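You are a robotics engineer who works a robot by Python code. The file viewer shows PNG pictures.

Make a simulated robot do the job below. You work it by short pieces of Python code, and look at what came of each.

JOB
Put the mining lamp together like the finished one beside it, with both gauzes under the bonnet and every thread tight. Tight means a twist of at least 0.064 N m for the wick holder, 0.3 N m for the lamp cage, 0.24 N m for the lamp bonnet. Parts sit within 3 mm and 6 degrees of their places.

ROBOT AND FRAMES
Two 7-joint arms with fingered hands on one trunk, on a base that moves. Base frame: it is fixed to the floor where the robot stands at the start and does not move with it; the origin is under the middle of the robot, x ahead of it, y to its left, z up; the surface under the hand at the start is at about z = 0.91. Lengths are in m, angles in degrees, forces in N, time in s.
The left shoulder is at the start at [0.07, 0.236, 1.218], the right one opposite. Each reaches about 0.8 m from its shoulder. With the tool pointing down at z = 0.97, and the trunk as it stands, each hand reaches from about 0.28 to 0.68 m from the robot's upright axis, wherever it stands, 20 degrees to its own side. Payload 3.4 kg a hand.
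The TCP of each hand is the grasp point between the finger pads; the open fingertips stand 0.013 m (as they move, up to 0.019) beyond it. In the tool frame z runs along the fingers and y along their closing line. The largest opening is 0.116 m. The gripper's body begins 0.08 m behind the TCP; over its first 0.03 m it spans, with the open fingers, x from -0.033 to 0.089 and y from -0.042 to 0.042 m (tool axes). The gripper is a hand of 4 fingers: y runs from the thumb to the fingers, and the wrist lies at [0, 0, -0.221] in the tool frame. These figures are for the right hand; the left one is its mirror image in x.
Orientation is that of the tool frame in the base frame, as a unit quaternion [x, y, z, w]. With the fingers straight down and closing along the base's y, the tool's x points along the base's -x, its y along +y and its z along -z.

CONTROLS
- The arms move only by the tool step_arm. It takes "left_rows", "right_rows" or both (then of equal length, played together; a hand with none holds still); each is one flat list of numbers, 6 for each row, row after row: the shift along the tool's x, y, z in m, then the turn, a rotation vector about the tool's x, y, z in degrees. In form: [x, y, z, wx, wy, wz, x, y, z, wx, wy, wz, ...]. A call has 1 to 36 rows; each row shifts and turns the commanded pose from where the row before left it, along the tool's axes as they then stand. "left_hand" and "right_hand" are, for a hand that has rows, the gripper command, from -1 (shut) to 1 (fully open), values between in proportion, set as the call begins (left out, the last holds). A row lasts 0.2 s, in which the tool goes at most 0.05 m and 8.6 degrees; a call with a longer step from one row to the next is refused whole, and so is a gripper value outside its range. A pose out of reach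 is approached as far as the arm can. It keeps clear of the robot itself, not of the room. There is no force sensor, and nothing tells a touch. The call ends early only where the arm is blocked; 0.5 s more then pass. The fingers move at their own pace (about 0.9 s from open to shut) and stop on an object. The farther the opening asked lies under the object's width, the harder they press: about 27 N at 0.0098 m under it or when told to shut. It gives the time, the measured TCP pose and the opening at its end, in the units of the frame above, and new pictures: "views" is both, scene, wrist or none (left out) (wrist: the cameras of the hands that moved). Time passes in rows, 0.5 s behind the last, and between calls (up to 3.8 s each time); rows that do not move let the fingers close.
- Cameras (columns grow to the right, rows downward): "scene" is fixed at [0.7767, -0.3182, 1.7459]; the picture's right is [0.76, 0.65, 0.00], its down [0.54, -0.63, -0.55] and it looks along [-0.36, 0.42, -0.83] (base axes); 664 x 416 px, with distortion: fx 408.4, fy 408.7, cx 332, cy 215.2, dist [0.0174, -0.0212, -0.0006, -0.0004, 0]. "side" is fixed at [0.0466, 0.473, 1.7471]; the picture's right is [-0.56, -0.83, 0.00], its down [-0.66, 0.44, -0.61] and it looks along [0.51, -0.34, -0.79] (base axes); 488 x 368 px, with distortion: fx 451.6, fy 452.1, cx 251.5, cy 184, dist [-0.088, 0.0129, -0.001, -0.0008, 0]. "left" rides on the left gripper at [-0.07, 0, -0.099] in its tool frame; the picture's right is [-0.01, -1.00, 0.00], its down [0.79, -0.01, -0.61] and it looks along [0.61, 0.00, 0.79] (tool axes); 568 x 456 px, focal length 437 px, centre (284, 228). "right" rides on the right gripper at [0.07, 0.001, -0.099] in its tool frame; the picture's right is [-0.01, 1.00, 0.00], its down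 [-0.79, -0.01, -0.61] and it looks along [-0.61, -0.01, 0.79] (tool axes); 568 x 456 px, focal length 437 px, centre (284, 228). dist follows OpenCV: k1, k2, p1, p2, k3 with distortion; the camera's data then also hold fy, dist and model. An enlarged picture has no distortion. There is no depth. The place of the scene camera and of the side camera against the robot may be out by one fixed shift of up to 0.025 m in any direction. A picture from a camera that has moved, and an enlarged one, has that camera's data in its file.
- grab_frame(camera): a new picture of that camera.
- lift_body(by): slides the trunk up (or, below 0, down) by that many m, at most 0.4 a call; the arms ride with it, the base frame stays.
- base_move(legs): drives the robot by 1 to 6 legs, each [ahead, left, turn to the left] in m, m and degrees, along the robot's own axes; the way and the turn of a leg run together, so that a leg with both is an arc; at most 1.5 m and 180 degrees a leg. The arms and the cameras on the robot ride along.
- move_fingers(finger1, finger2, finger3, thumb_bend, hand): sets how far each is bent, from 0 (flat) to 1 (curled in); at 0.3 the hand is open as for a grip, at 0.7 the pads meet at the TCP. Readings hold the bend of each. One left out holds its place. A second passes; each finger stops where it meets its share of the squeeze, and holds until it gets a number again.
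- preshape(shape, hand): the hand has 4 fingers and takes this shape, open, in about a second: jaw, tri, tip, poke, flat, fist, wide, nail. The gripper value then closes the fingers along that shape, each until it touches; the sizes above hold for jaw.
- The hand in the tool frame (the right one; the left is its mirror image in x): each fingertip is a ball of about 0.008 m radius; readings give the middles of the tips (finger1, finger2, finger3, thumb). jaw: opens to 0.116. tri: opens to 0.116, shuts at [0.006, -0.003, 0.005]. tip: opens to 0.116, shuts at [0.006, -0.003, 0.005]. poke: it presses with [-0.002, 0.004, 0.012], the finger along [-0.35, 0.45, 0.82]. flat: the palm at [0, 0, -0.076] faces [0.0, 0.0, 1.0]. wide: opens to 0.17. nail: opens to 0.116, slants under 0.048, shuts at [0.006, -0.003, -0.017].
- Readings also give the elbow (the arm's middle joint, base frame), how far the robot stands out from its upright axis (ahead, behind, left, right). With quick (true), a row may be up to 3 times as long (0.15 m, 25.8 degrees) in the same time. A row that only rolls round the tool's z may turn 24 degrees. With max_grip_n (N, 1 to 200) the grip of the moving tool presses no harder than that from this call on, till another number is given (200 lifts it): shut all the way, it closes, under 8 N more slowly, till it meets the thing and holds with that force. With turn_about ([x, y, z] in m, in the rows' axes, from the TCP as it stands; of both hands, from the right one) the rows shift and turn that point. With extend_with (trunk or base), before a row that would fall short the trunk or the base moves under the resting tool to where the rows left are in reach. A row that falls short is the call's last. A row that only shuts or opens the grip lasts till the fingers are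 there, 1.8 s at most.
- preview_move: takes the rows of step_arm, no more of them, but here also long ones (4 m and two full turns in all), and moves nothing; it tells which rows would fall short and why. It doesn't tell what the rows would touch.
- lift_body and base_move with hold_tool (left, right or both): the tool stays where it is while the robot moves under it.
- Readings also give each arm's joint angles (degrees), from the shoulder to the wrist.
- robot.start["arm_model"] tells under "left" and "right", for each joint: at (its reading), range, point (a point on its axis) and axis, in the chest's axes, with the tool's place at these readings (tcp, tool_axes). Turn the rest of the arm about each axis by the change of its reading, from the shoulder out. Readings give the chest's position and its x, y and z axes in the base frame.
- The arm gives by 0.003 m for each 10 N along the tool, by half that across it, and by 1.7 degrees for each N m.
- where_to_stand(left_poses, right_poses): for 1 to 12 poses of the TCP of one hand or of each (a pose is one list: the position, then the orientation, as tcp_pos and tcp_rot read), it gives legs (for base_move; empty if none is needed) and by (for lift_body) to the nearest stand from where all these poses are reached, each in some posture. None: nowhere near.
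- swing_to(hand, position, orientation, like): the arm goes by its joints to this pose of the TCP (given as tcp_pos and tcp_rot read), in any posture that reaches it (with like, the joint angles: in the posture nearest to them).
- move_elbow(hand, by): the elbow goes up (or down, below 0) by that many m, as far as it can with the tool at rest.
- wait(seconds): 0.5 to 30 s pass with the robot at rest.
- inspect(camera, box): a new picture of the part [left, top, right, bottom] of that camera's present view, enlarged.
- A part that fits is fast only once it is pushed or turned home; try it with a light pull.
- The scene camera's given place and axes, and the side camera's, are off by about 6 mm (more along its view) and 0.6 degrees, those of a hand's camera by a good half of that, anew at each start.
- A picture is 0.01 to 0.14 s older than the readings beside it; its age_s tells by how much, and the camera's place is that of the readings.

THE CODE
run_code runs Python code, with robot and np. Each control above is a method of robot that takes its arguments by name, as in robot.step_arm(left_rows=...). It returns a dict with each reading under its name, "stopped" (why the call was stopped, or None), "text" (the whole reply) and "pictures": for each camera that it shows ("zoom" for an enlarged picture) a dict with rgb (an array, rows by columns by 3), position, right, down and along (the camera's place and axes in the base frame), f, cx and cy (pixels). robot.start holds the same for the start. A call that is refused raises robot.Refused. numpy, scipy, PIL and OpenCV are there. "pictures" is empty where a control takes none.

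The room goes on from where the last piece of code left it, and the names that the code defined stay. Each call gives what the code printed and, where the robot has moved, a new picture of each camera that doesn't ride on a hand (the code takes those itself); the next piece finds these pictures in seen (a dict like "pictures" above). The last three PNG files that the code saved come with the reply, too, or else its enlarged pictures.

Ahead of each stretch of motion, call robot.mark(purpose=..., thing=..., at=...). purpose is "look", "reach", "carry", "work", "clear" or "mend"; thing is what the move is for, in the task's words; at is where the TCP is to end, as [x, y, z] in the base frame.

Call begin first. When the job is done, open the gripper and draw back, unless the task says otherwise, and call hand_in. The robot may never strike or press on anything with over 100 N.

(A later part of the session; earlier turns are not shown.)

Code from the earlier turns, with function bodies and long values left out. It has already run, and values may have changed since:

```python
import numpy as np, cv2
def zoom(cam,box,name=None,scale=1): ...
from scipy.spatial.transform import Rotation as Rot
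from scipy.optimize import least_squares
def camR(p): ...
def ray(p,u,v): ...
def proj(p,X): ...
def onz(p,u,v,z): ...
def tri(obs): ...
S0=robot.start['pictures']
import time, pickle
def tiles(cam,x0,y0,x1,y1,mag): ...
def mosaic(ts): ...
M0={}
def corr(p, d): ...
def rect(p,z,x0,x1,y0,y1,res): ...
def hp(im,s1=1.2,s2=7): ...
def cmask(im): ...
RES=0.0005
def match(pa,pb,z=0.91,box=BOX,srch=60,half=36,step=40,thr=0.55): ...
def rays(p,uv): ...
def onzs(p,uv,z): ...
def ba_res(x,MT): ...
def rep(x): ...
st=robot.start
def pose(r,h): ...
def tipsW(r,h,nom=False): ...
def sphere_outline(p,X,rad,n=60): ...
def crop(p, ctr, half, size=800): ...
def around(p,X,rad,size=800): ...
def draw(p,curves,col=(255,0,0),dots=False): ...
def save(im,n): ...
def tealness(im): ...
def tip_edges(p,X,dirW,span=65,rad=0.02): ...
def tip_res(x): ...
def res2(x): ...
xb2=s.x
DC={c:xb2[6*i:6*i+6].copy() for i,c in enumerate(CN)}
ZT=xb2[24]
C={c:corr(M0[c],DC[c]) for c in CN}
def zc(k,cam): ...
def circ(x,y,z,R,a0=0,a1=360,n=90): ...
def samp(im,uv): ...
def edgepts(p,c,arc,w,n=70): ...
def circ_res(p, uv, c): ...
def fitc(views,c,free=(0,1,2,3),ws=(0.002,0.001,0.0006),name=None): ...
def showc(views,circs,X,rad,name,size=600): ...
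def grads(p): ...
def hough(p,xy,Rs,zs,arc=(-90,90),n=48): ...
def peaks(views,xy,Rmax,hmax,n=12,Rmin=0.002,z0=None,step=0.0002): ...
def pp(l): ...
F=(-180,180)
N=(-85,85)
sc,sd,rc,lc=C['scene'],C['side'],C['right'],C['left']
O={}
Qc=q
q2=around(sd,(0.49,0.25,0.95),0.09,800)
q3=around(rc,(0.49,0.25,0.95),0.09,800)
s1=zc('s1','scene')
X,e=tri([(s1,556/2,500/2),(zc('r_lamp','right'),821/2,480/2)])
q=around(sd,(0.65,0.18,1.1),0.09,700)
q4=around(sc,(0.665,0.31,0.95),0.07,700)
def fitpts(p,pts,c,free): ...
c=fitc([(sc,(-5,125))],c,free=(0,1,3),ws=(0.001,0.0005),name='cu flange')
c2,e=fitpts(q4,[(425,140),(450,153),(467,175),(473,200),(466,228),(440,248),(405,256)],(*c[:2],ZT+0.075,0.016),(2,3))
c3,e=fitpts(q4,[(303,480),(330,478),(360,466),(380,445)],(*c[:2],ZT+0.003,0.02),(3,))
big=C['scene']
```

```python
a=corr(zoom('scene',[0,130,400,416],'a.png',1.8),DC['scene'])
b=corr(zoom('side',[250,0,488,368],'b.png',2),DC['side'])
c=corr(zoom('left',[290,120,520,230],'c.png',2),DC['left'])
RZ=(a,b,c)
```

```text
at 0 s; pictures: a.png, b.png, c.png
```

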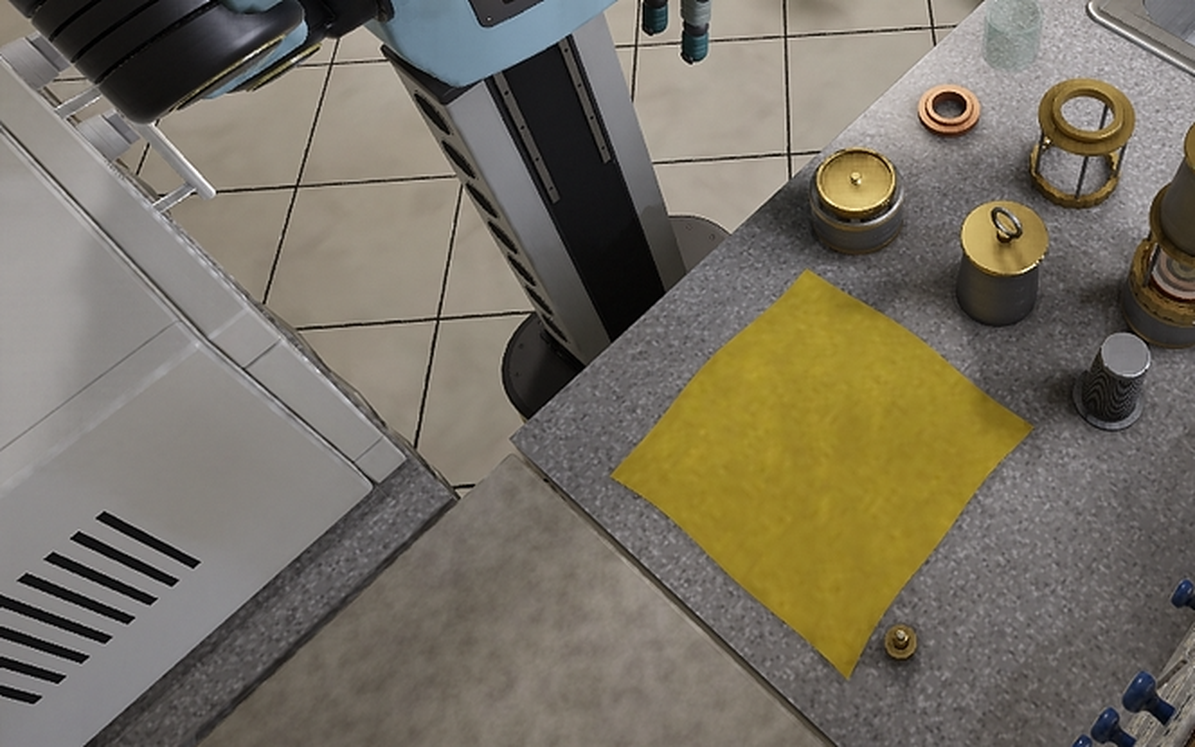

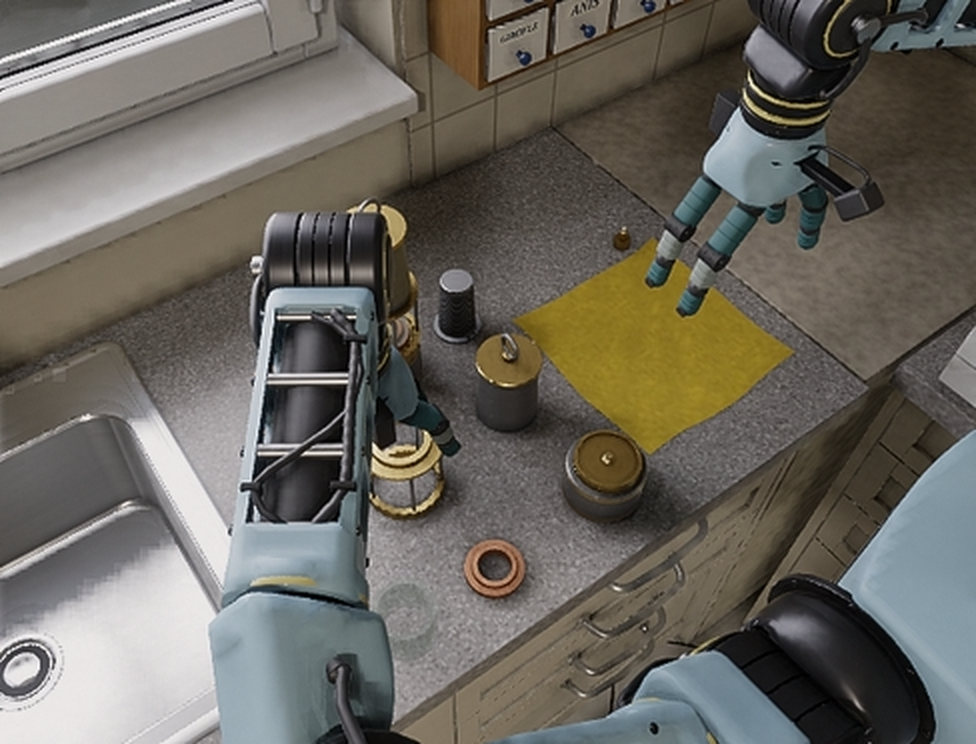

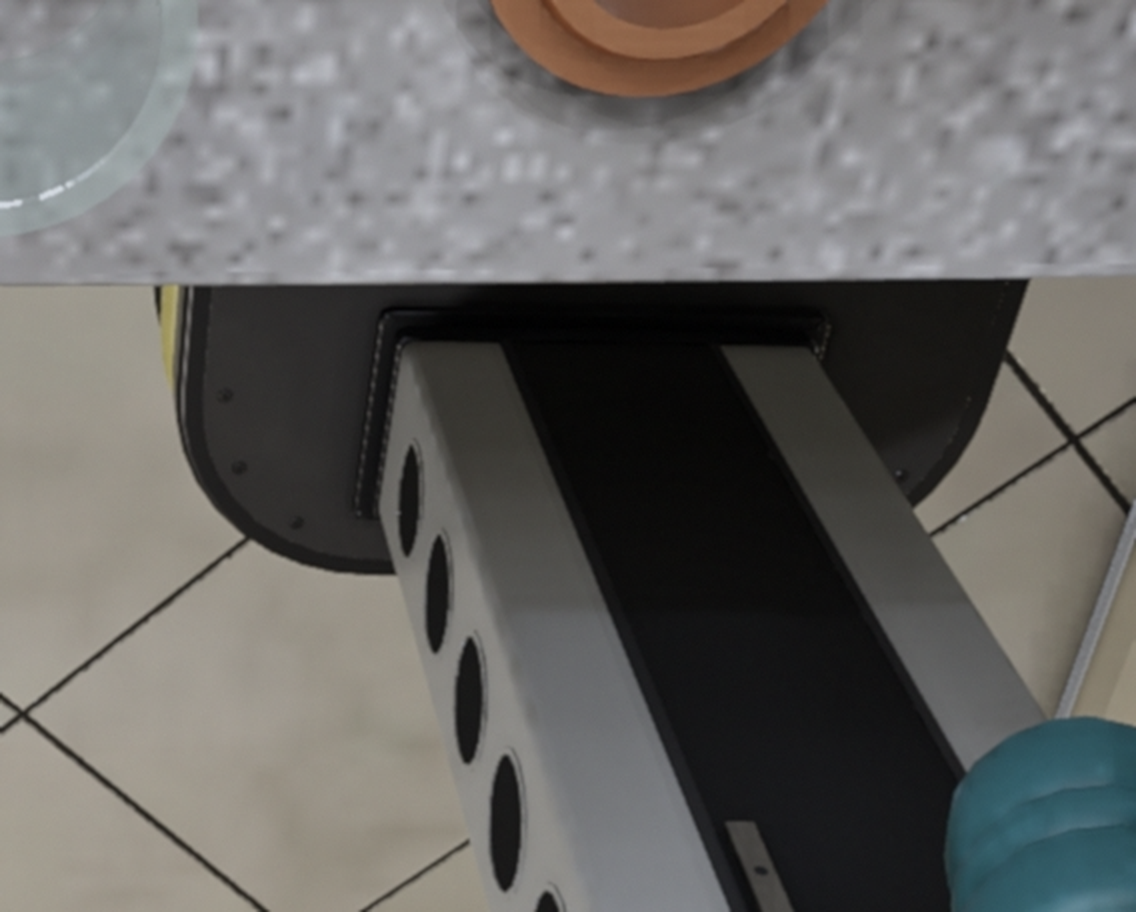

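```python
a,b,c=RZ
for n,uv in (('mw bottom front',(405,460)),('side counter corner',(458,497)),('counter corner',(511,438)),('mw bottom',(50,745))):
    print(n,onz(a,uv[0]/1.8,uv[1]/1.8,ZT))
Pm=onz(a,405/1.8,460/1.8,ZT)
for h in (0.15,0.2,0.25,0.3,0.35): print(h,proj(a,Pm+[0,0,h])*1.8)
for z in (0.15,0.2,0.25,0.3):
    print(z,'base rear',onz(c,350/2,573/2,z),'left',onz(c,185/2,290/2,z),'right',onz(c,1027/2,282/2,z))
d=corr(zoom('side',[270,250,420,368],'a.png',2),DC['side'])
def Rdown(yaw): # tool straight down; yaw = direction of tool x in the base frame (deg)
    a=np.radians(yaw);x=np.array([np.cos(a),np.sin(a),0]);z=np.array([0,0,-1.]);return Rot.from_matrix(np.c_[x,np.cross(z,x),z])
def P7(p,R): return [float(v) for v in list(p)+list(R.as_quat())]
print(robot.where_to_stand(right_poses=[P7([0.6552,-0.2025,0.921],Rdown(180))])['text'])
print(robot.where_to_stand(left_poses=[P7([0.6587,0.0669,0.985],Rdown(180))])['text'])
print(robot.where_to_stand(left_poses=[P7([0.6559,0.3215,0.98],Rdown(180))])['text'])
r=robot.preview_move(right_rows=[-(0.6552-0.3484),-0.2,1.2533-0.921,0,0,0]);print(r['text'])
```

```text
mw bottom front [ 0.2485 -0.3611  0.9073]
side counter corner [ 0.3077 -0.3515  0.9073]
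counter corner [ 0.2994 -0.2916  0.9073]
mw bottom [ 0.2372 -0.6534  0.9073]
0.15 [[323.6848 382.8853]]
0.2 [[290.2834 351.2093]]
0.25 [[252.7634 315.6274]]
0.3 [[210.3129 275.3698]]
0.35 [[161.8918 229.4499]]
0.15 base rear [-0.2742  0.094   0.15  ] left [-0.0854  0.2092  0.15  ] right [-0.0738 -0.262   0.15  ]
0.2 base rear [-0.2414  0.1046  0.2   ] left [-0.061   0.2147  0.2   ] right [-0.05   -0.2355  0.2   ]
0.25 base rear [-0.2085  0.1152  0.25  ] left [-0.0367  0.2201  0.25  ] right [-0.0262 -0.2089  0.25  ]
0.3 base rear [-0.1757  0.1258  0.3   ] left [-0.0123  0.2255  0.3   ] right [-0.0023 -0.1824  0.3   ]
legs: [[0.0, 0.0, 30.0]]
by: -0.1
legs: [[0.0, 0.0, -60.0]]
by: 0.0
legs: [[0.0, 0.075, 0.0], [0.0, 0.0, -30.0]]
by: 0.0
right hand would fall short: row 1 (row 1: the arm is stretched; short by 0.014 m and 0.0 degrees; no clear posture reaches the last pose from here; it does with the base 0.1 m ahead and 0.0 to the left; it does with the tool turned by [0.0, -15.0, 0.0] degrees about the base axes; with extend_with the robot looks for a place from which the rows are in reach)
right fingertips at the last pose, as now bent (base frame): [[0.635, -0.138, 0.917], [0.673, -0.138, 0.917], [0.673, -0.27, 0.917], [0.635, -0.27, 0.917]]
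at 0 s; pictures: scene, side, a.png
```

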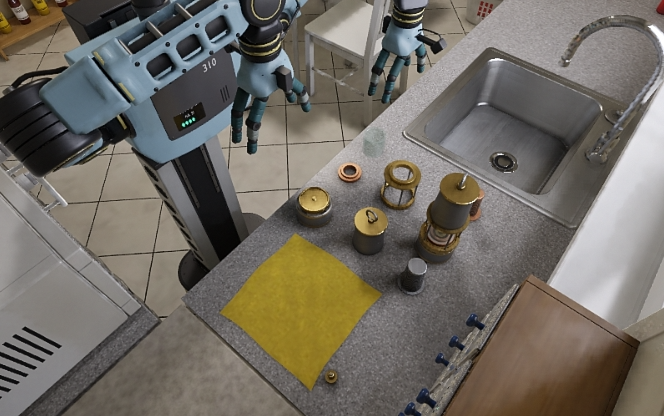

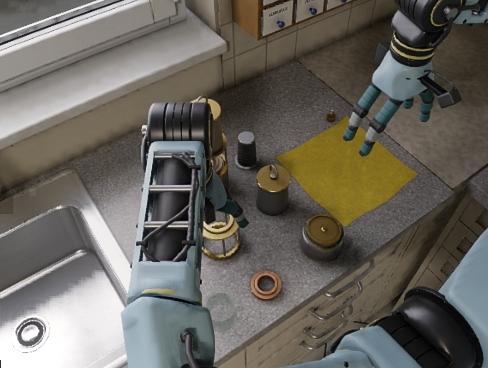

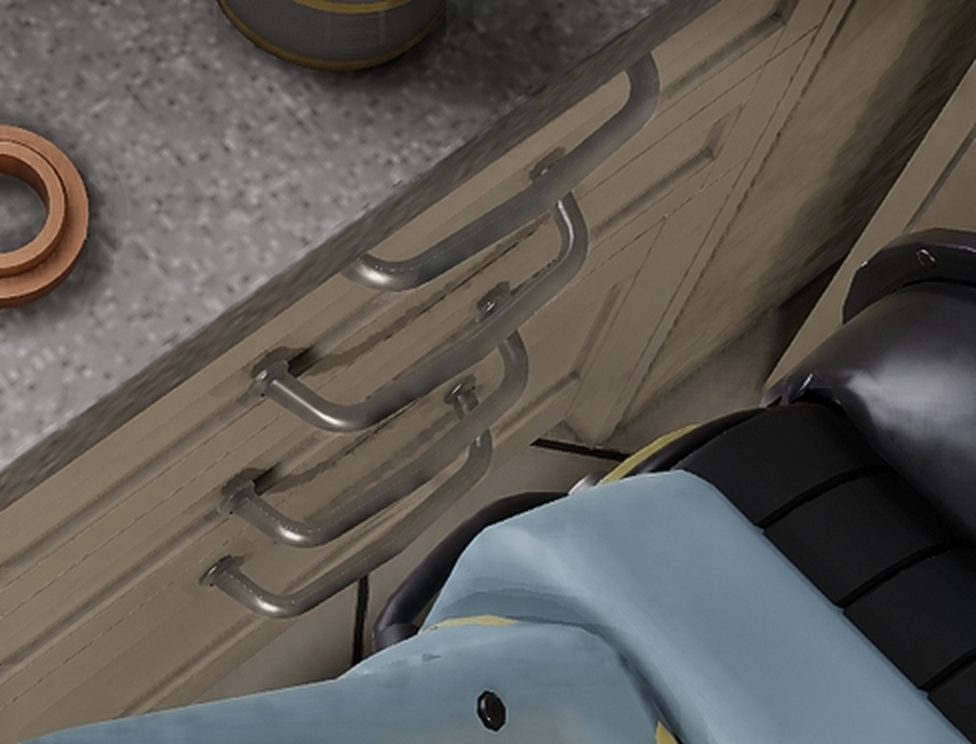

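```python
k=2
for uv in ((540,490),(450,515),(375,625),(330,665),(230,685),(600,465),(750,400)):
    print(uv,onz(d,uv[0]/k,uv[1]/k,0.2),onz(d,uv[0]/k,uv[1]/k,0.0))
def onx(p,u,v,x):
    o,dd=ray(p,u,v);return o+dd*(x-o[0])/dd[0]
for uv in ((215,572),(238,497),(268,375),(355,270),(533,441),(598,445)): print(uv,onx(d,uv[0]/k,uv[1]/k,0.315),onx(d,uv[0]/k,uv[1]/k,0.33))
AM=robot.start['arm_model']
def fk(h,q,chest=None):
    m=AM[h];T=np.eye(4);pts=[]
    for i in range(7):
        a=np.array(m['axis'][i]);a=a/np.linalg.norm(a);p=np.array(m['point'][i])
        pts.append(T[:3,:3]@p+T[:3,3])
        R=Rot.from_rotvec(a*np.radians(q[i]-m['at'][i])).as_matrix();D=np.eye(4);D[:3,:3]=R;D[:3,3]=p-R@p;T=T@D
    P=T[:3,:3]@np.array(m['tcp'])+T[:3,3];R=T[:3,:3]@np.array(m['tool_axes']).T
    cp,cR=chest if chest is not None else CH
    return cp+cR@P,Rot.from_matrix(cR@R),cp+np.array(pts)@cR.T
def chest_of(r): return np.array(r['chest position']),np.array(r['chest axes']).T
CH=chest_of(st)
for h in('left','right'):
    P,R,pts=fk(h,st[h+'_joint angles']);print(P,R.as_quat(),pts[3],st[h+'_elbow'])
def ik(h,P,R,q0,chest=None,w=1e-4,extra=None):
    lo,hi=np.array(AM[h]['range']).T
    def f(q):
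        p,r,pts=fk(h,q,chest)
        e=np.r_[(p-P)*100,(r*R.inv()).as_rotvec()*30,w*(q-q0)]
        return e if extra is None else np.r_[e,extra(q,pts)]
    s=least_squares(f,np.clip(q0,lo+3.01,hi-3.01),bounds=(lo+3,hi-3))
    p,r,pts=fk(h,s.x,chest);return s.x,np.linalg.norm(p-P),np.degrees((r*R.inv()).magnitude()),pts
for h in ('right',):
    P,R,pts=fk(h,[90,0,0,2,0,0,0]);print(pts,np.linalg.norm(pts[5]-pts[1]))
mwz=[onz(a,u/1.8,v/1.8,z) for (u,v) in ((180,320),(245,370),(215,195),(0,125)) for z in (1.1,1.15,1.2)];print(np.array(mwz))
save(zoom('scene',[0,130,170,340])['rgb'],'a.png')
```

```text
(540, 490) [ 0.3022 -0.1474  0.2   ] [ 0.3352 -0.2253  0.    ]
(450, 515) [ 0.3199 -0.0947  0.2   ] [ 0.3553 -0.1659  0.    ]
(375, 625) [ 0.296  -0.0192  0.2   ] [ 0.3283 -0.0808  0.    ]
(330, 665) [0.2931 0.0155 0.2   ] [ 0.325  -0.0416  0.    ]
(230, 685) [0.3154 0.0683 0.2   ] [0.3502 0.0179 0.    ]
(600, 465) [ 0.2938 -0.1862  0.2   ] [ 0.3258 -0.2691  0.    ]
(750, 400) [ 0.2737 -0.2862  0.2   ] [ 0.3032 -0.3819 -0.    ]
(215, 572) [0.315  0.1079 0.4601] [0.33   0.0884 0.388 ]
(238, 497) [0.315  0.106  0.5585] [0.33   0.0863 0.4919]
(268, 375) [0.315  0.108  0.7022] [0.33   0.0884 0.6436]
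(355, 270) [0.315  0.0723 0.759 ] [0.33   0.0508 0.7035]
(533, 441) [ 0.315  -0.1387  0.2617] [ 0.33   -0.1719  0.1787]
(598, 445) [ 0.315  -0.2228  0.1296] [ 0.33   -0.2606  0.0393]
[0.3881 0.3245 1.1699] [-0.0001  1.     -0.0001  0.0014] [0.1224 0.4702 1.3531] [0.1236, 0.4711, 1.3542]
[ 0.3463 -0.0043  1.2555] [ 0.0004  1.     -0.0005  0.0008] [ 0.271  -0.2892  1.399 ] [0.272, -0.2878, 1.3985]
[[ 0.0703 -0.1693  1.2186]
 [ 0.0703 -0.2362  1.2187]
 [ 0.1524 -0.2362  1.2186]
 [ 0.3438 -0.2362  1.2473]
 [ 0.4418 -0.2362  1.222 ]
 [ 0.6481 -0.2362  1.2291]
 [ 0.7031 -0.2362  1.231 ]] 0.5778490249311278
[[ 0.1635 -0.398   1.1   ]
 [ 0.2099 -0.3934  1.15  ]
 [ 0.2562 -0.3889  1.2   ]
 [ 0.2322 -0.389   1.1   ]
 [ 0.2733 -0.3851  1.15  ]
 [ 0.3144 -0.3813  1.2   ]
 [ 0.0844 -0.3267  1.1   ]
 [ 0.1368 -0.3276  1.15  ]
 [ 0.1892 -0.3285  1.2   ]
 [-0.1038 -0.4014  1.1   ]
 [-0.037  -0.3966  1.15  ]
 [ 0.0297 -0.3918  1.2   ]]
at 0 s; pictures: a.png
```

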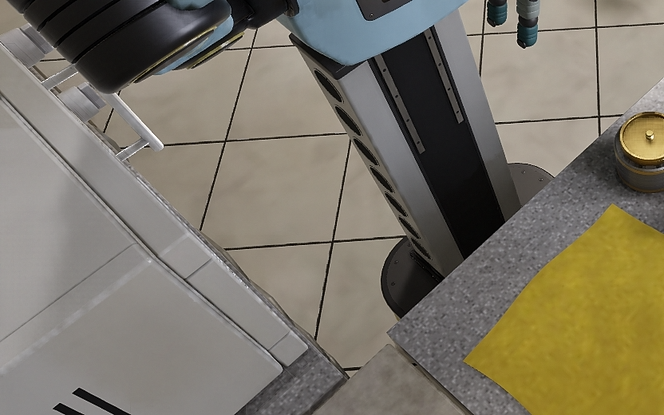

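```python
pickle.dump((M0,DC,O,ZT),open('cal.pkl','wb'))
robot.mark(purpose='reach',thing='wick holder',at=[0.655,-0.2025,0.922])
r=robot.base_move(legs=[[0.03,0,0]]);print(r['stopped'],r['robot x, y, heading'],r['stands out'])
r=robot.preshape(shape='tri',hand='right');print(r['text']);last=r
```

```text
None [0.0305, -0.001, 0.2] [0.484, 0.263, 0.548, 0.345]
time: 2.7
left_tcp_pos: [0.4207, 0.3258, 1.1682]
left_tcp_rot: [-0.001, 1.0, -0.001, -0.001]
left_gripper_width: 0.1157
left_shape: jaw
left_bend: [0.3, 0.3, 0.3, 0.3]
left_fingertips: [[-0.0195, 0.0661, 0.0046], [0.0195, 0.0663, 0.0047], [0.0193, -0.0668, 0.0047], [-0.0189, -0.0655, 0.0055]]
left_joint angles: [-11.3, 118.3, 30.3, 111.8, 122.1, -94.3, 123.4]
left_elbow: [0.1517, 0.4713, 1.3502]
right_tcp_pos: [0.3787, -0.0026, 1.2542]
right_tcp_rot: [0.0, 1.0, -0.001, -0.001]
right_gripper_width: 0.1159
right_shape: tri
right_bend: [0.3, 0.3, 0.3, 0.3]
right_fingertips: [[0.0186, 0.0658, 0.0053], [-0.0189, 0.0659, 0.0045], [-0.0194, -0.0664, 0.0045], [0.0197, -0.0657, 0.0053]]
right_joint angles: [131.8, 17.1, -88.5, 91.8, -49.0, 101.3, 169.5]
right_elbow: [0.3053, -0.2898, 1.3983]
trunk travel left (down, up): [-0.725, 0.215]
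robot x, y, heading: [0.0306, -0.001, 0.2]
stands out: [0.486, 0.263, 0.548, 0.345]
chest position: [0.0337, 0.0016, 1.2193]
chest axes: [[1.0, 0.0001, -0.0023], [-0.0001, 1.0, -0.0011], [0.0023, 0.0011, 1.0]]
at 3 s; pictures: scene, side
```

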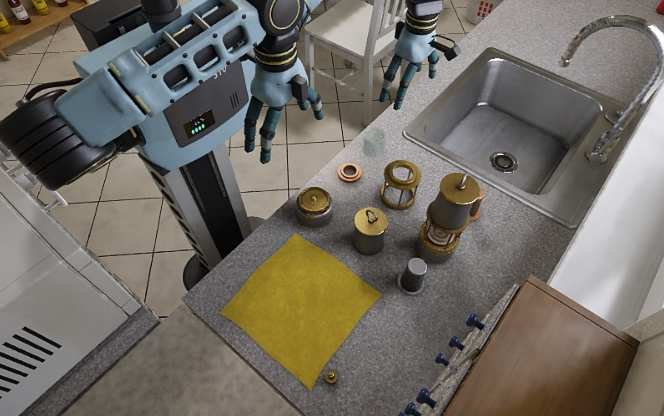

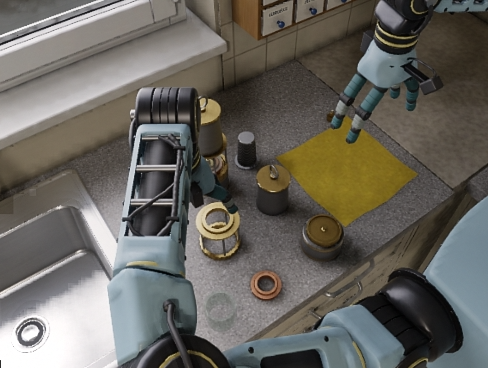

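```python
a,b,c=RZ;kk=2404/1200
for ks in ((524,57),(589,30),(648,5)):
    for kc in ((845,778),(790,843),(750,893),(700,1003),(660,1043)):
        X,e=tri([(b,ks[0]/2,ks[1]/2),(sc,kc[0]*kk,kc[1]*kk)])
        if e[0]<0.006: print(ks,kc,X,e)
# nominal mounts from the start
MOUNT={}
for h in('left','right'):
    P,R=pose(st,h);cc=corr(st['pictures'][h],DC[h])
    off_=xb2[31:34] if h=='right' else xb2[34:37]
    MOUNT[h]=(R.inv().apply(cc['position']-(P+off_)),R.inv().as_matrix()@camR(cc).T)
    print(h,MOUNT[h][0])
def cam2tool(p,h):
    t,Rm=MOUNT[h];R=camR(p).T@Rm.T;return np.array(p['position'])-R@t,Rot.from_matrix(R)
def tool2cam(p,h,P,R):
    t,Rm=MOUNT[h];q=dict(p);q['position']=P+R.apply(t);q['right'],q['down'],q['along']=(R.as_matrix()@Rm).T;return q
BOXA=(0.29,0.90,-0.29,0.45)
def refortho(p):
    A=rect(p,ZT,*BOXA,RES);return hp(A),cmask(A)
REF=[refortho(sc),refortho(sd)]
def locate(p,srch=(16,5),half=30,step=24,verbose=True,thr=0.6):
    for sr in srch:
        B=rect(p,ZT,*BOXA,RES);bb=hp(B);mb=cmask(B);UV=[];W=[]
        ii=cv2.boxFilter(mb.astype(np.float32),-1,(2*half+1,2*half+1))
        for i in range(half+sr,bb.shape[0]-half-sr-1,step):
            for j in range(half+sr,bb.shape[1]-half-sr-1,step):
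                if ii[i,j]<0.98: continue
                T=bb[i-half:i+half+1,j-half:j+half+1];best=None
                for a_,ma in REF:
                    c=cv2.matchTemplate(a_[i-half-sr:i+half+sr+1,j-half-sr:j+half+sr+1],T,cv2.TM_CCOEFF_NORMED)
                    k,l=np.unravel_index(c.argmax(),c.shape)
                    if c[k,l]<thr or k in(0,c.shape[0]-1) or l in (0,c.shape[1]-1): continue
                    if best is None or c[k,l]>best[0]:
                        dk=0.5*(c[k-1,l]-c[k+1,l])/(c[k-1,l]-2*c[k,l]+c[k+1,l]); dl=0.5*(c[k,l-1]-c[k,l+1])/(c[k,l-1]-2*c[k,l]+c[k,l+1])
                        best=(c[k,l],k+dk-sr,l+dl-sr)
                if best is None: continue
                UV.append(proj(p,np.array([BOXA[0]+i*RES,BOXA[2]+j*RES,ZT]))[0]);W.append([BOXA[0]+(i+best[1])*RES,BOXA[2]+(j+best[2])*RES])
        if len(UV)<6:
            print('locate: too few',len(UV));return None
        UV=np.array(UV);W=np.array(W)
        def f(d): return np.r_[(onzs(corr(p,d),UV,ZT)[:,:2]-W).ravel(),d[:3]*0.01,d[3:]*0.003]
        s=least_squares(f,np.zeros(6),loss='soft_l1',f_scale=0.001,x_scale=0.001)
        s=least_squares(f,s.x,loss='cauchy',f_scale=0.0002,x_scale=0.001);p=corr(p,s.x)
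    if verbose: print('locate n=%d med=%.5f spread %s'%(len(UV),np.median(abs(s.fun[:-6])),W.std(0)))
    return p
LOG=[]
def yaw_of(R): x=R.apply([1,0,0]);return np.degrees(np.arctan2(x[1],x[0]))
def tilt_of(R): return np.degrees(R.apply([0,0,1])[:2])
def handshot(h,loc=True,mag=2,box=None,**kw):
    box=box or (0,0,568,400)
    p=mosaic(tiles(h,*box,mag))
    r=robot.grab_frame(camera=h)
    P,R=pose(last,h)
    p=corr(p,DC[h]) if h not in CMD else tool2cam(p,h,P,R)
    if not loc: return p
    q=locate(p,**kw)
    if q is None: return p
    P2,R2=cam2tool(q,h)
    LOG.append((h,P,R,np.array(q['position']),camR(q),CMD.get(h),last[h+'_joint angles']))
    print(h,'seen tcp',P2,'yaw %.2f'%yaw_of(R2),'tilt',tilt_of(R2),'| read',P,'yaw %.2f'%yaw_of(R),'| cmd',(CMD[h][0],round(yaw_of(CMD[h][1]),2)) if h in CMD else '')
    return q
CMD={}
pr=handshot('right');pl=handshot('left')
print(r.keys())
print(robot.preview_move(right_rows=[-(0.6552-0.3787),-0.2,1.254-0.921,0,0,0]))
```

```text
(524, 57) (750, 893) [ 0.7908 -0.1206  1.1542] [0.0009, 0.0009]
left [-0.0676  0.0026 -0.0968]
right [ 0.0741  0.0012 -0.1073]
locate n=504 med=0.00004 spread [0.1309 0.1398]
right seen tcp [ 0.3792 -0.0034  1.2538] yaw 179.99 tilt [-0.1659 -0.1889] | read [ 0.3787 -0.0026  1.2542] yaw 180.00 | cmd 
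locate n=170 med=0.00004 spread [0.0317 0.0924]
left seen tcp [0.4209 0.3272 1.168 ] yaw -179.87 tilt [-0.0331 -0.2185] | read [0.4207 0.3258 1.1682] yaw -179.89 | cmd 
dict_keys(['stopped', 'text', 'time', 'left_tcp_pos', 'left_tcp_rot', 'left_gripper_width', 'left_shape', 'left_bend', 'left_fingertips', 'left_joint angles', 'left_elbow', 'right_tcp_pos', 'right_tcp_rot', 'right_gripper_width', 'right_shape', 'right_bend', 'right_fingertips', 'right_joint angles', 'right_elbow', 'trunk travel left (down, up)', 'robot x, y, heading', 'stands out', 'chest position', 'chest axes', 'pictures'])
{'stopped': None, 'text': 'every row is in reach\nright fingertips at the last pose, as now bent (base frame): [[0.635, -0.138, 0.917], [0.673, -0.138, 0.917], [0.673, -0.27, 0.917], [0.635, -0.27, 0.917]]', 'every row is in reach': '', 'right fingertips at the last pose, as now bent (base frame)': [[0.635, -0.138, 0.917], [0.673, -0.138, 0.917], [0.673, -0.27, 0.917], [0.635, -0.27, 0.917]], 'pictures': {}}
at 3 s; pictures: scene, side, 122_zoom.png, 123_zoom.png, 124_zoom.png
```

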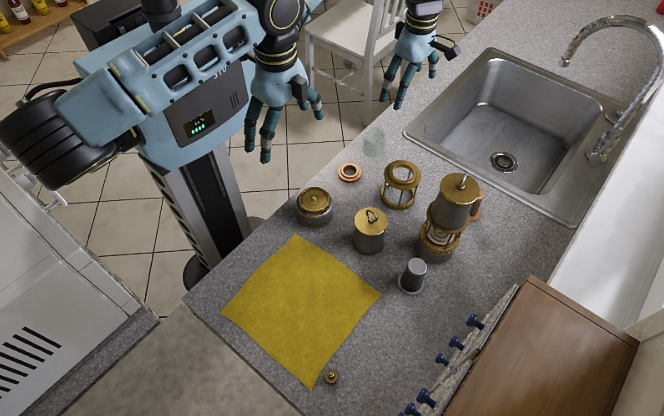

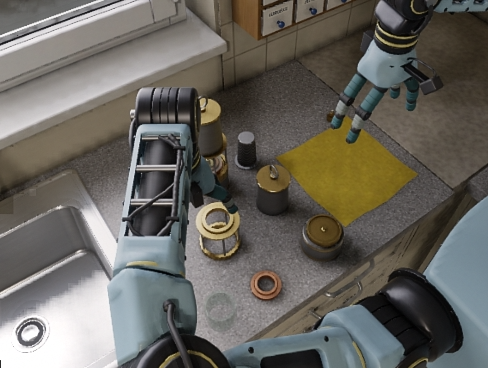

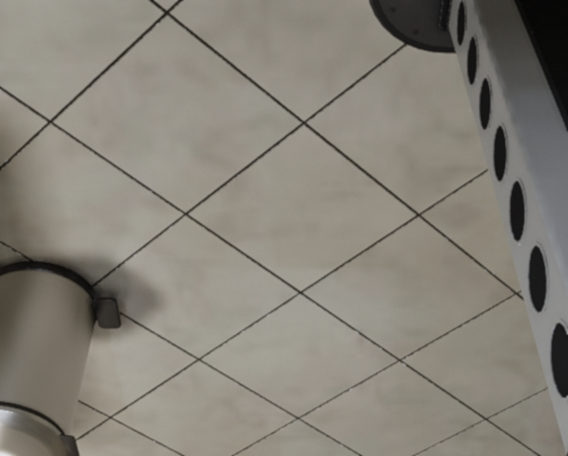

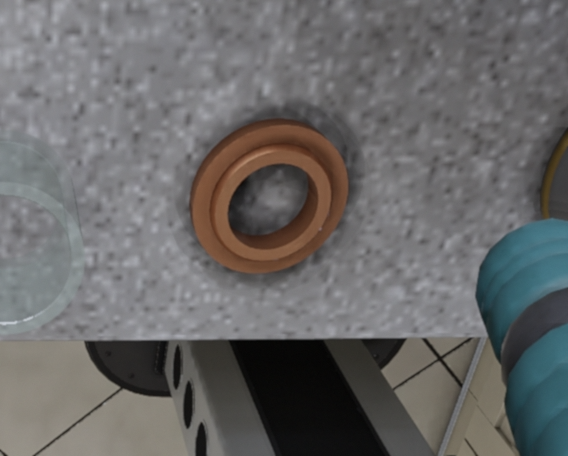

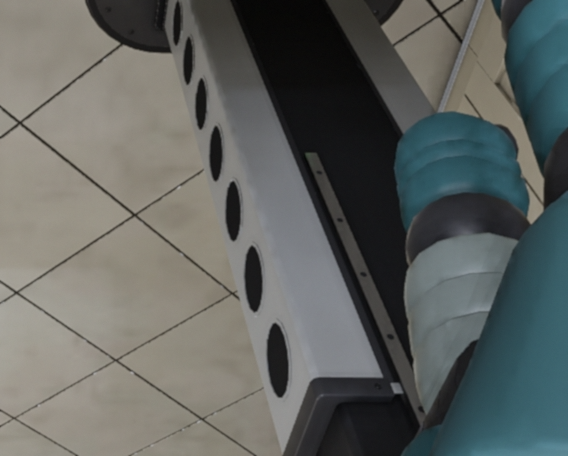

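```python
from scipy.interpolate import PchipInterpolator
def Rpose(yaw,tx=0,ty=0):
    # tool down with its x at azimuth yaw, then leaned so that tool z points tx, ty degrees towards base x, y
    return Rot.from_rotvec(np.radians([ty,-tx,0]))*Rdown(yaw)
def unR(R):
    z=R.apply([0,0,1]);h=np.hypot(z[0],z[1]);ang=np.degrees(np.arctan2(h,-z[2]))
    tx,ty=(z[:2]/h*ang) if h>1e-9 else (0,0)
    return yaw_of(Rot.from_rotvec(np.radians([ty,-tx,0])).inv()*R),tx,ty
STATE={}
for h,p in(('right',pr),('left',pl)):
    P,R=cam2tool(p,h);y,tx,ty=unR(R);STATE[h]=np.r_[P,y%360,tx,ty];CMD[h]=(P,R)
def s2p(s): return np.array(s[:3]),Rpose(*s[3:6])
def path(h,wps,v=0.04,w=8.2,ramp=3,vend=None,start=None):
    W=np.array([STATE[h] if start is None else start]+[list(x)+[0]*(6-len(x)) for x in wps],float)
    def cost(a,b):
        ang=np.hypot(abs(a[3]-b[3]),np.linalg.norm(a[4:]-b[4:]))
        return max(np.linalg.norm(a[:3]-b[:3])/v,ang/w,1e-6)
    t=np.r_[0,np.cumsum([cost(W[i],W[i+1]) for i in range(len(W)-1)])]
    f=PchipInterpolator(t,W);tt=np.linspace(0,t[-1],400);D=f(tt)
    PR=[s2p(s) for s in D]
    ds=[max(np.linalg.norm(PR[i+1][0]-PR[i][0])/v,np.degrees((PR[i][1].inv()*PR[i+1][1]).magnitude())/w,1e-9) for i in range(399)]
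    S=np.r_[0,np.cumsum(ds)];n=1
    while True:
        k=np.arange(n)+0.5;sp=np.minimum(1,np.minimum(k/ramp*1.0+0.15,(n-k)/ramp+0.15)) if ramp else np.ones(n)
        if sp.sum()>=S[-1]: break
        n+=1
    return list(f(np.interp(np.cumsum(sp)/sp.sum()*S[-1],S,tt)))
def rows_of(h,states):
    P,R=CMD[h];rows=[]
    for s in states:
        P2,R2=s2p(s);rows+=list(R.inv().apply(P2-P))+list(np.degrees((R.inv()*R2).as_rotvec()));P,R=P2,R2
    return [float(round(x,7)) for x in rows]
def gval(wd): return float(np.clip(wd/0.116*2-1,-1,1))
def brief(r,hs):
    print('t',r['time'],'stopped:',r['stopped'],'chest z',r['chest position'][2])
    for h in hs:
        P,R=pose(r,h);y,tx,ty=unR(R);s=STATE[h]
        print(' ',h,'pos',P,'err mm',np.round((P-s[:3])*1e3,1),'yaw err %.2f tilt err %.2f %.2f'%((y-s[3]+180)%360-180,tx-s[4],ty-s[5]),'w',r[h+'_gripper_width'],'\n    q',r[h+'_joint angles'],'elbow',r[h+'_elbow'],'\n    tips',r[h+'_fingertips'],r[h+'_bend'])
def go(right=None,left=None,rg=None,lg=None,preview=False,**kw):
    global last
    S={h:list(s) for h,s in(('right',right),('left',left)) if s is not None}
    n=max(len(s) for s in S.values())
    for h in S: S[h]+= [S[h][-1] if S[h] else STATE[h]]*(n-len(S[h]))
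    if preview:
        k=int(np.ceil(n/36));idx=list(range(n-1,-1,-k))[::-1]
        print(n,'rows:',robot.preview_move(**{h+'_rows':rows_of(h,[s[i] for i in idx]) for h,s in S.items()})['text']);return
    for i in range(0,n,36):
        a={h+'_rows':rows_of(h,s[i:i+36]) for h,s in S.items()}
        if rg is not None and i==0: a['right_hand']=rg
        if lg is not None and i==0: a['left_hand']=lg
        r=robot.step_arm(**a,**kw);last=r
        for h,s in S.items(): STATE[h]=np.array(s[min(n-1,i+35)]);CMD[h]=s2p(STATE[h])
        if r['stopped']: print('STOPPED',r['text']);break
    brief(r,list(S));return r
def hold(h,n=1): return [STATE[h].copy() for _ in range(n)]
CH=chest_of(last)
WK=O['wick'][:2].copy();VS=np.array([0.3708,0.0647])
q,e1,e2,pts=ik('right',np.r_[VS,0.99],Rdown(180),np.array(last['right_joint angles']));print(q,e1,pts[3])
q,e1,e2,pts=ik('right',np.r_[WK,0.922],Rdown(330),np.array(last['right_joint angles'])-[0,0,0,0,0,0,200]);print(q,e1,pts[3])
pa=path('right',[[0.56,-0.15,1.12,270],[WK[0]-0.004,WK[1],0.975,330]])
go(right=pa,preview=True)
robot.mark(purpose='reach',thing='wick holder',at=[0.651,-0.2025,0.922])
r=go(right=pa,rg=gval(0.04))
pr=handshot('right');save(pr['rgb'],'a.png')
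```

```text
[ 133.9647   -8.6966 -125.7039  103.2395  -43.4686   49.5318  168.9999] 2.4184636588076672e-08 [ 0.3048 -0.1715  1.3925]
[  90.971    16.5469 -114.2477   41.346   -70.9463   75.1473  -37.8983] 4.287539851553722e-08 [ 0.3709 -0.2887  1.2121]
21 rows: every row is in reach
right fingertips at the last pose, as now bent (base frame): [[0.634, -0.269, 0.971], [0.601, -0.25, 0.971], [0.667, -0.136, 0.971], [0.7, -0.155, 0.971]]
t 8.1 stopped: None chest z 1.2177
  right pos [ 0.6507 -0.2017  0.9759] err mm [-0.5  0.8  0.9] yaw err -0.02 tilt err -0.05 0.25 w 0.0404 
    q [91.6, 22.5, -98.3, 49.7, -83.7, 84.8, -33.2] elbow [0.3646, -0.3165, 1.2235] 
    tips [[0.0188, 0.0279, 0.0052], [-0.0191, 0.0279, 0.005], [-0.0187, -0.0284, 0.005], [0.0188, -0.0286, 0.0038]] [0.56, 0.56, 0.56, 0.56]
locate n=10 med=0.00005 spread [0.0274 0.0432]
right seen tcp [ 0.6528 -0.2036  0.9736] yaw -29.98 tilt [-0.2369  0.4848] | read [ 0.6507 -0.2017  0.9759] yaw -30.02 | cmd (array([ 0.6512, -0.2025,  0.975 ]), np.float64(-30.0))
at 8 s; pictures: scene, side, a.png
```

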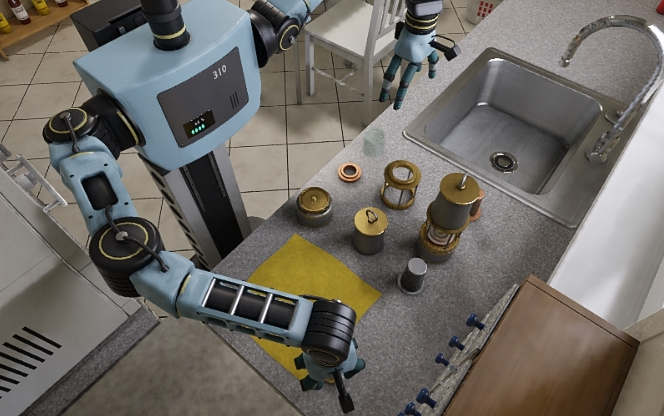

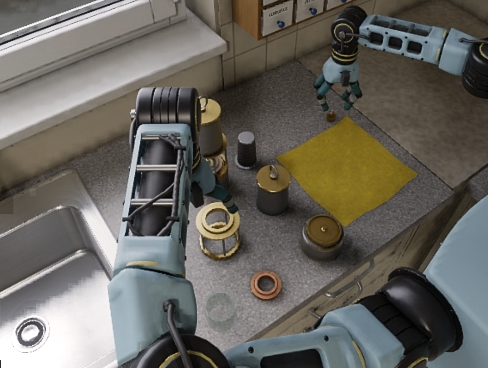

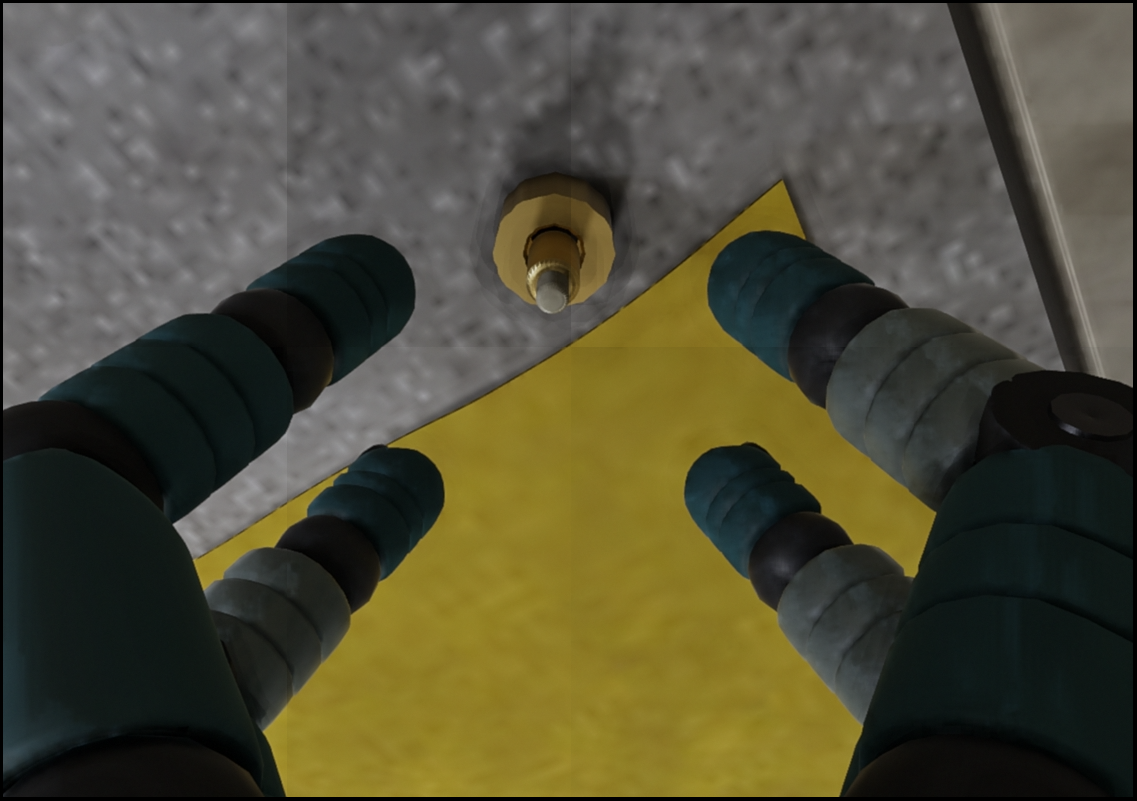

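```python
def fixed(cam,X,rad,mag=6):
    p0=corr(S0[cam],DC[cam]);X=np.array(X,float);u,v=proj(p0,X)[0];dd=(X-p0['position'])@camR(p0)[2];hh=rad*p0['f']/dd
    W,H={'scene':(664,416),'side':(488,368)}[cam]
    x0,y0,x1,y1=max(0,u-hh),max(0,v-hh),min(W,u+hh),min(H,v+hh)
    w,h=W/mag,H/mag
    if x1-x0<w: x0=max(0,min(W-w,(x0+x1-w)/2));x1=x0+w
    if y1-y0<h: y0=max(0,min(H-h,(y0+y1-h)/2));y1=y0+h
    return corr(mosaic(tiles(cam,x0,y0,x1,y1,mag)),DC[cam])
def view(p,X,rad,size=700,curves=None,gain=1.0):
    q=around(p,X,rad,size);q.pop('_f',None);q.pop('_g',None)
    if gain!=1: q['rgb']=(255*(q['rgb']/255.)**(1/gain)).astype(np.uint8)
    im=draw(q,curves,dots=True) if curves else q['rgb']
    return q,cv2.resize(im,(size,size))
P,R=pose(last,'right')
ps=fixed('side',P,0.07)
T=[P+R.apply([sx*0.019,sy*0.0282,0.005]) for sx,sy in((1,1),(-1,1),(-1,-1),(1,-1))]
qs,im=view(ps,P,0.055,1000,[sphere_outline(ps,X,0.008,30) for X in T],gain=1.6);save(im,'a.png')
c=fitc([(pr,F)],O['wick'],free=(0,1),ws=(0.002,0.001,0.0005),name='wick via hand cam')
pz=zoom('right',[330,190,430,270]);save((255*(pz['rgb']/255.)**0.5).astype(np.uint8),'b.png')
```

```text
wick via hand cam [ 0.6552 -0.2024  0.9192  0.0119] h=0.0119 med 0.00009 [65]
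at 8 s; pictures: a.png, b.png
```

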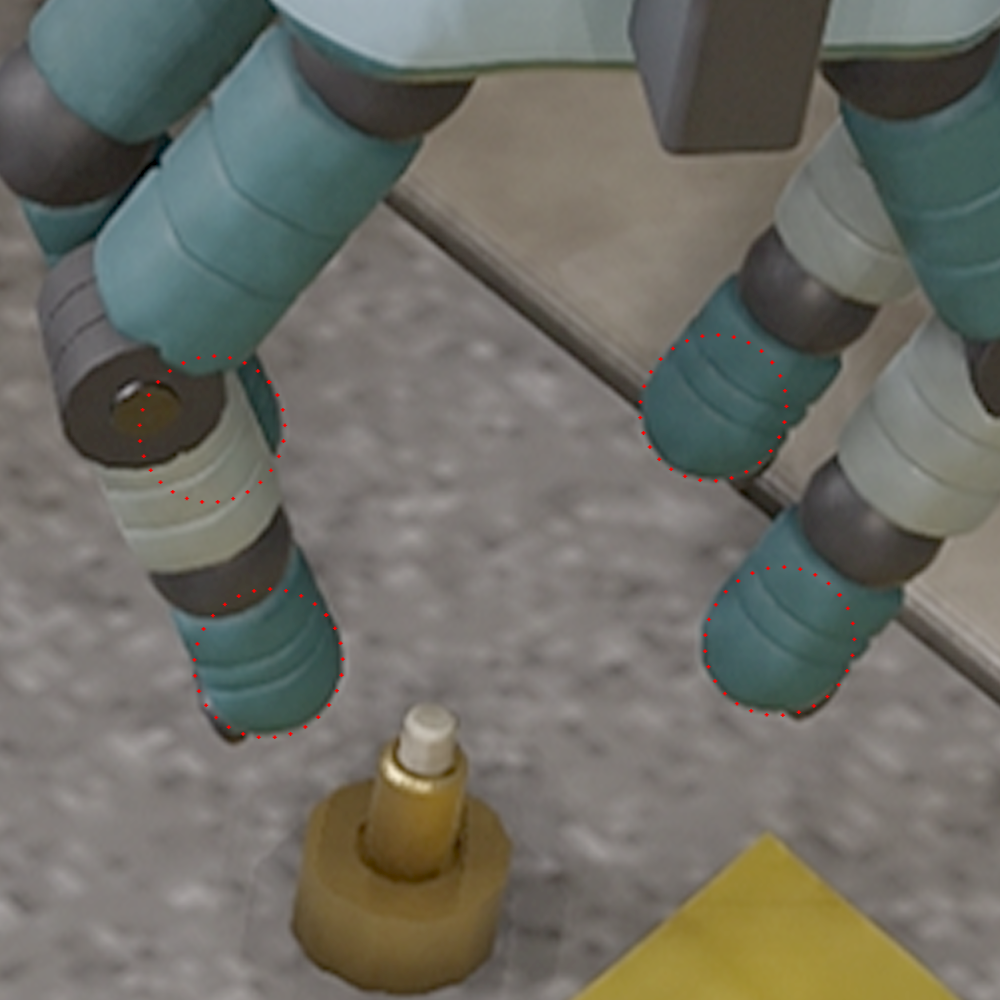

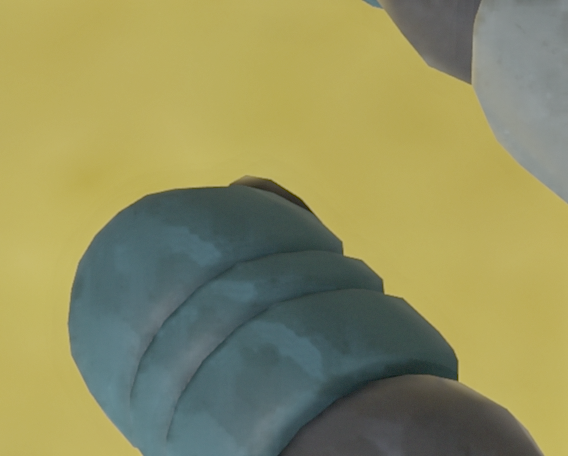

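```python
def toolplane(p,u,v,P,R,x):
    o,dd=ray(p,u,v);o=R.inv().apply(o-P);dd=R.inv().apply(dd);return o+dd*(x-o[0])/dd[0]
print(toolplane(qs,234,742,P,R,-0.019),toolplane(qs,803,717,P,R,-0.019))
for xx in(-0.016,-0.022): print(toolplane(qs,234,742,P,R,xx),toolplane(qs,803,717,P,R,xx))
print('cloth corner',tri([(qs,769,833),(pr,783,180),(sc,365*kk,991*kk)]))
print('cloth corner2',tri([(zc('d_ves','side'),733/2,273/2),(zc('s2','scene'),251/2,767/2)]))
# cloth height near the other pair by texture
for z in (0,0.001,0.002,0.003,0.004,0.006):
    bx=(0.595,0.63,-0.225,-0.17)
    A=hp(rect(sc,ZT+z,*bx,0.0005),2,14);B=hp(rect(sd,ZT+z,*bx,0.0005),2,14)
    print(z,np.corrcoef(A.ravel(),B.ravel())[0,1])
```

```text
[-0.019  -0.0305  0.0165] [-0.019   0.0328  0.0164]
[-0.016  -0.0296  0.0193] [-0.016   0.0339  0.0193]
[-0.022  -0.0314  0.0136] [-0.022   0.0317  0.0136]
cloth corner (array([ 0.6421, -0.2475,  0.9084]), [0.0004, 0.0007, 0.0009])
cloth corner2 (array([ 0.3734, -0.0091,  0.9085]), [0.0001, 0.0001])
0 0.08808761183845591
0.001 0.16400753673484947
0.002 0.26939726310144724
0.003 0.3114231402171871
0.004 0.28262789208094863
0.006 0.12966709651529015
at 8 s; pictures: none, as the robot has not moved
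```

```python
def gstate(X,yaw,G,alpha=0,Rx=None):
    R=Rdown(yaw)*Rot.from_rotvec(np.radians([0,alpha,0]))
    if Rx is not None: R=Rx*R
    y,tx,ty=unR(R);y=yaw+((y-yaw+180)%360-180)
    return np.r_[np.array(X)-R.apply(G),y,tx,ty]
GW=np.array([0.019,0,0.005]);AW=-4.8
s1_=gstate(np.r_[WK,ZT+0.045],355,GW,AW);s2_=gstate(np.r_[WK,ZT+0.0108],360,GW,AW)
s1_=gstate(np.r_[WK,ZT+0.04],360,GW,AW)
print(s1_,s2_)
pa=path('right',[s1_,s2_],v=0.012,ramp=2)
go(right=pa,preview=True)
r=go(right=pa,rg=gval(0.036))
P,R=pose(last,'right')
pr=handshot('right',loc=False)
ps=fixed('side',np.r_[WK,ZT+0.015],0.05)
T=[P+R.apply([sx*0.019,sy*0.026,0.005]) for sx,sy in((1,1),(-1,1),(-1,-1),(1,-1))]
cur=lambda p:[sphere_outline(p,X,0.008,30) for X in T]+[circ(*O['wick'],n=40)]
_,i1=view(ps,np.r_[WK,ZT+0.015],0.05,750,cur(ps),gain=1.6);_,i2=view(pr,np.r_[WK,ZT+0.015],0.045,750,cur(pr),gain=1.6);save(np.hstack([i1,i2]),'a.png')
```

```text
[  0.6367  -0.2025   0.9539 360.      -4.8      0.    ] [  0.6367  -0.2025   0.9247 360.      -4.8      0.    ]
8 rows: every row is in reach
right fingertips at the last pose, as now bent (base frame): [[0.654, -0.23, 0.919], [0.616, -0.23, 0.922], [0.616, -0.174, 0.922], [0.654, -0.174, 0.92]]
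t 10.2 stopped: None chest z 1.2177
  right pos [ 0.6355 -0.2017  0.9254] err mm [-1.2  0.8  0.7] yaw err 0.11 tilt err -0.13 0.11 w 0.0358 
    q [85.9, 19.5, -98.2, 43.9, -83.6, 84.9, -66.0] elbow [0.3699, -0.2987, 1.1958] 
    tips [[0.0189, 0.0258, 0.0044], [-0.0192, 0.0254, 0.0042], [-0.0194, -0.0255, 0.0056], [0.0191, -0.0259, 0.0053]] [0.57, 0.58, 0.58, 0.58]
at 10 s; pictures: scene, side, a.png
```

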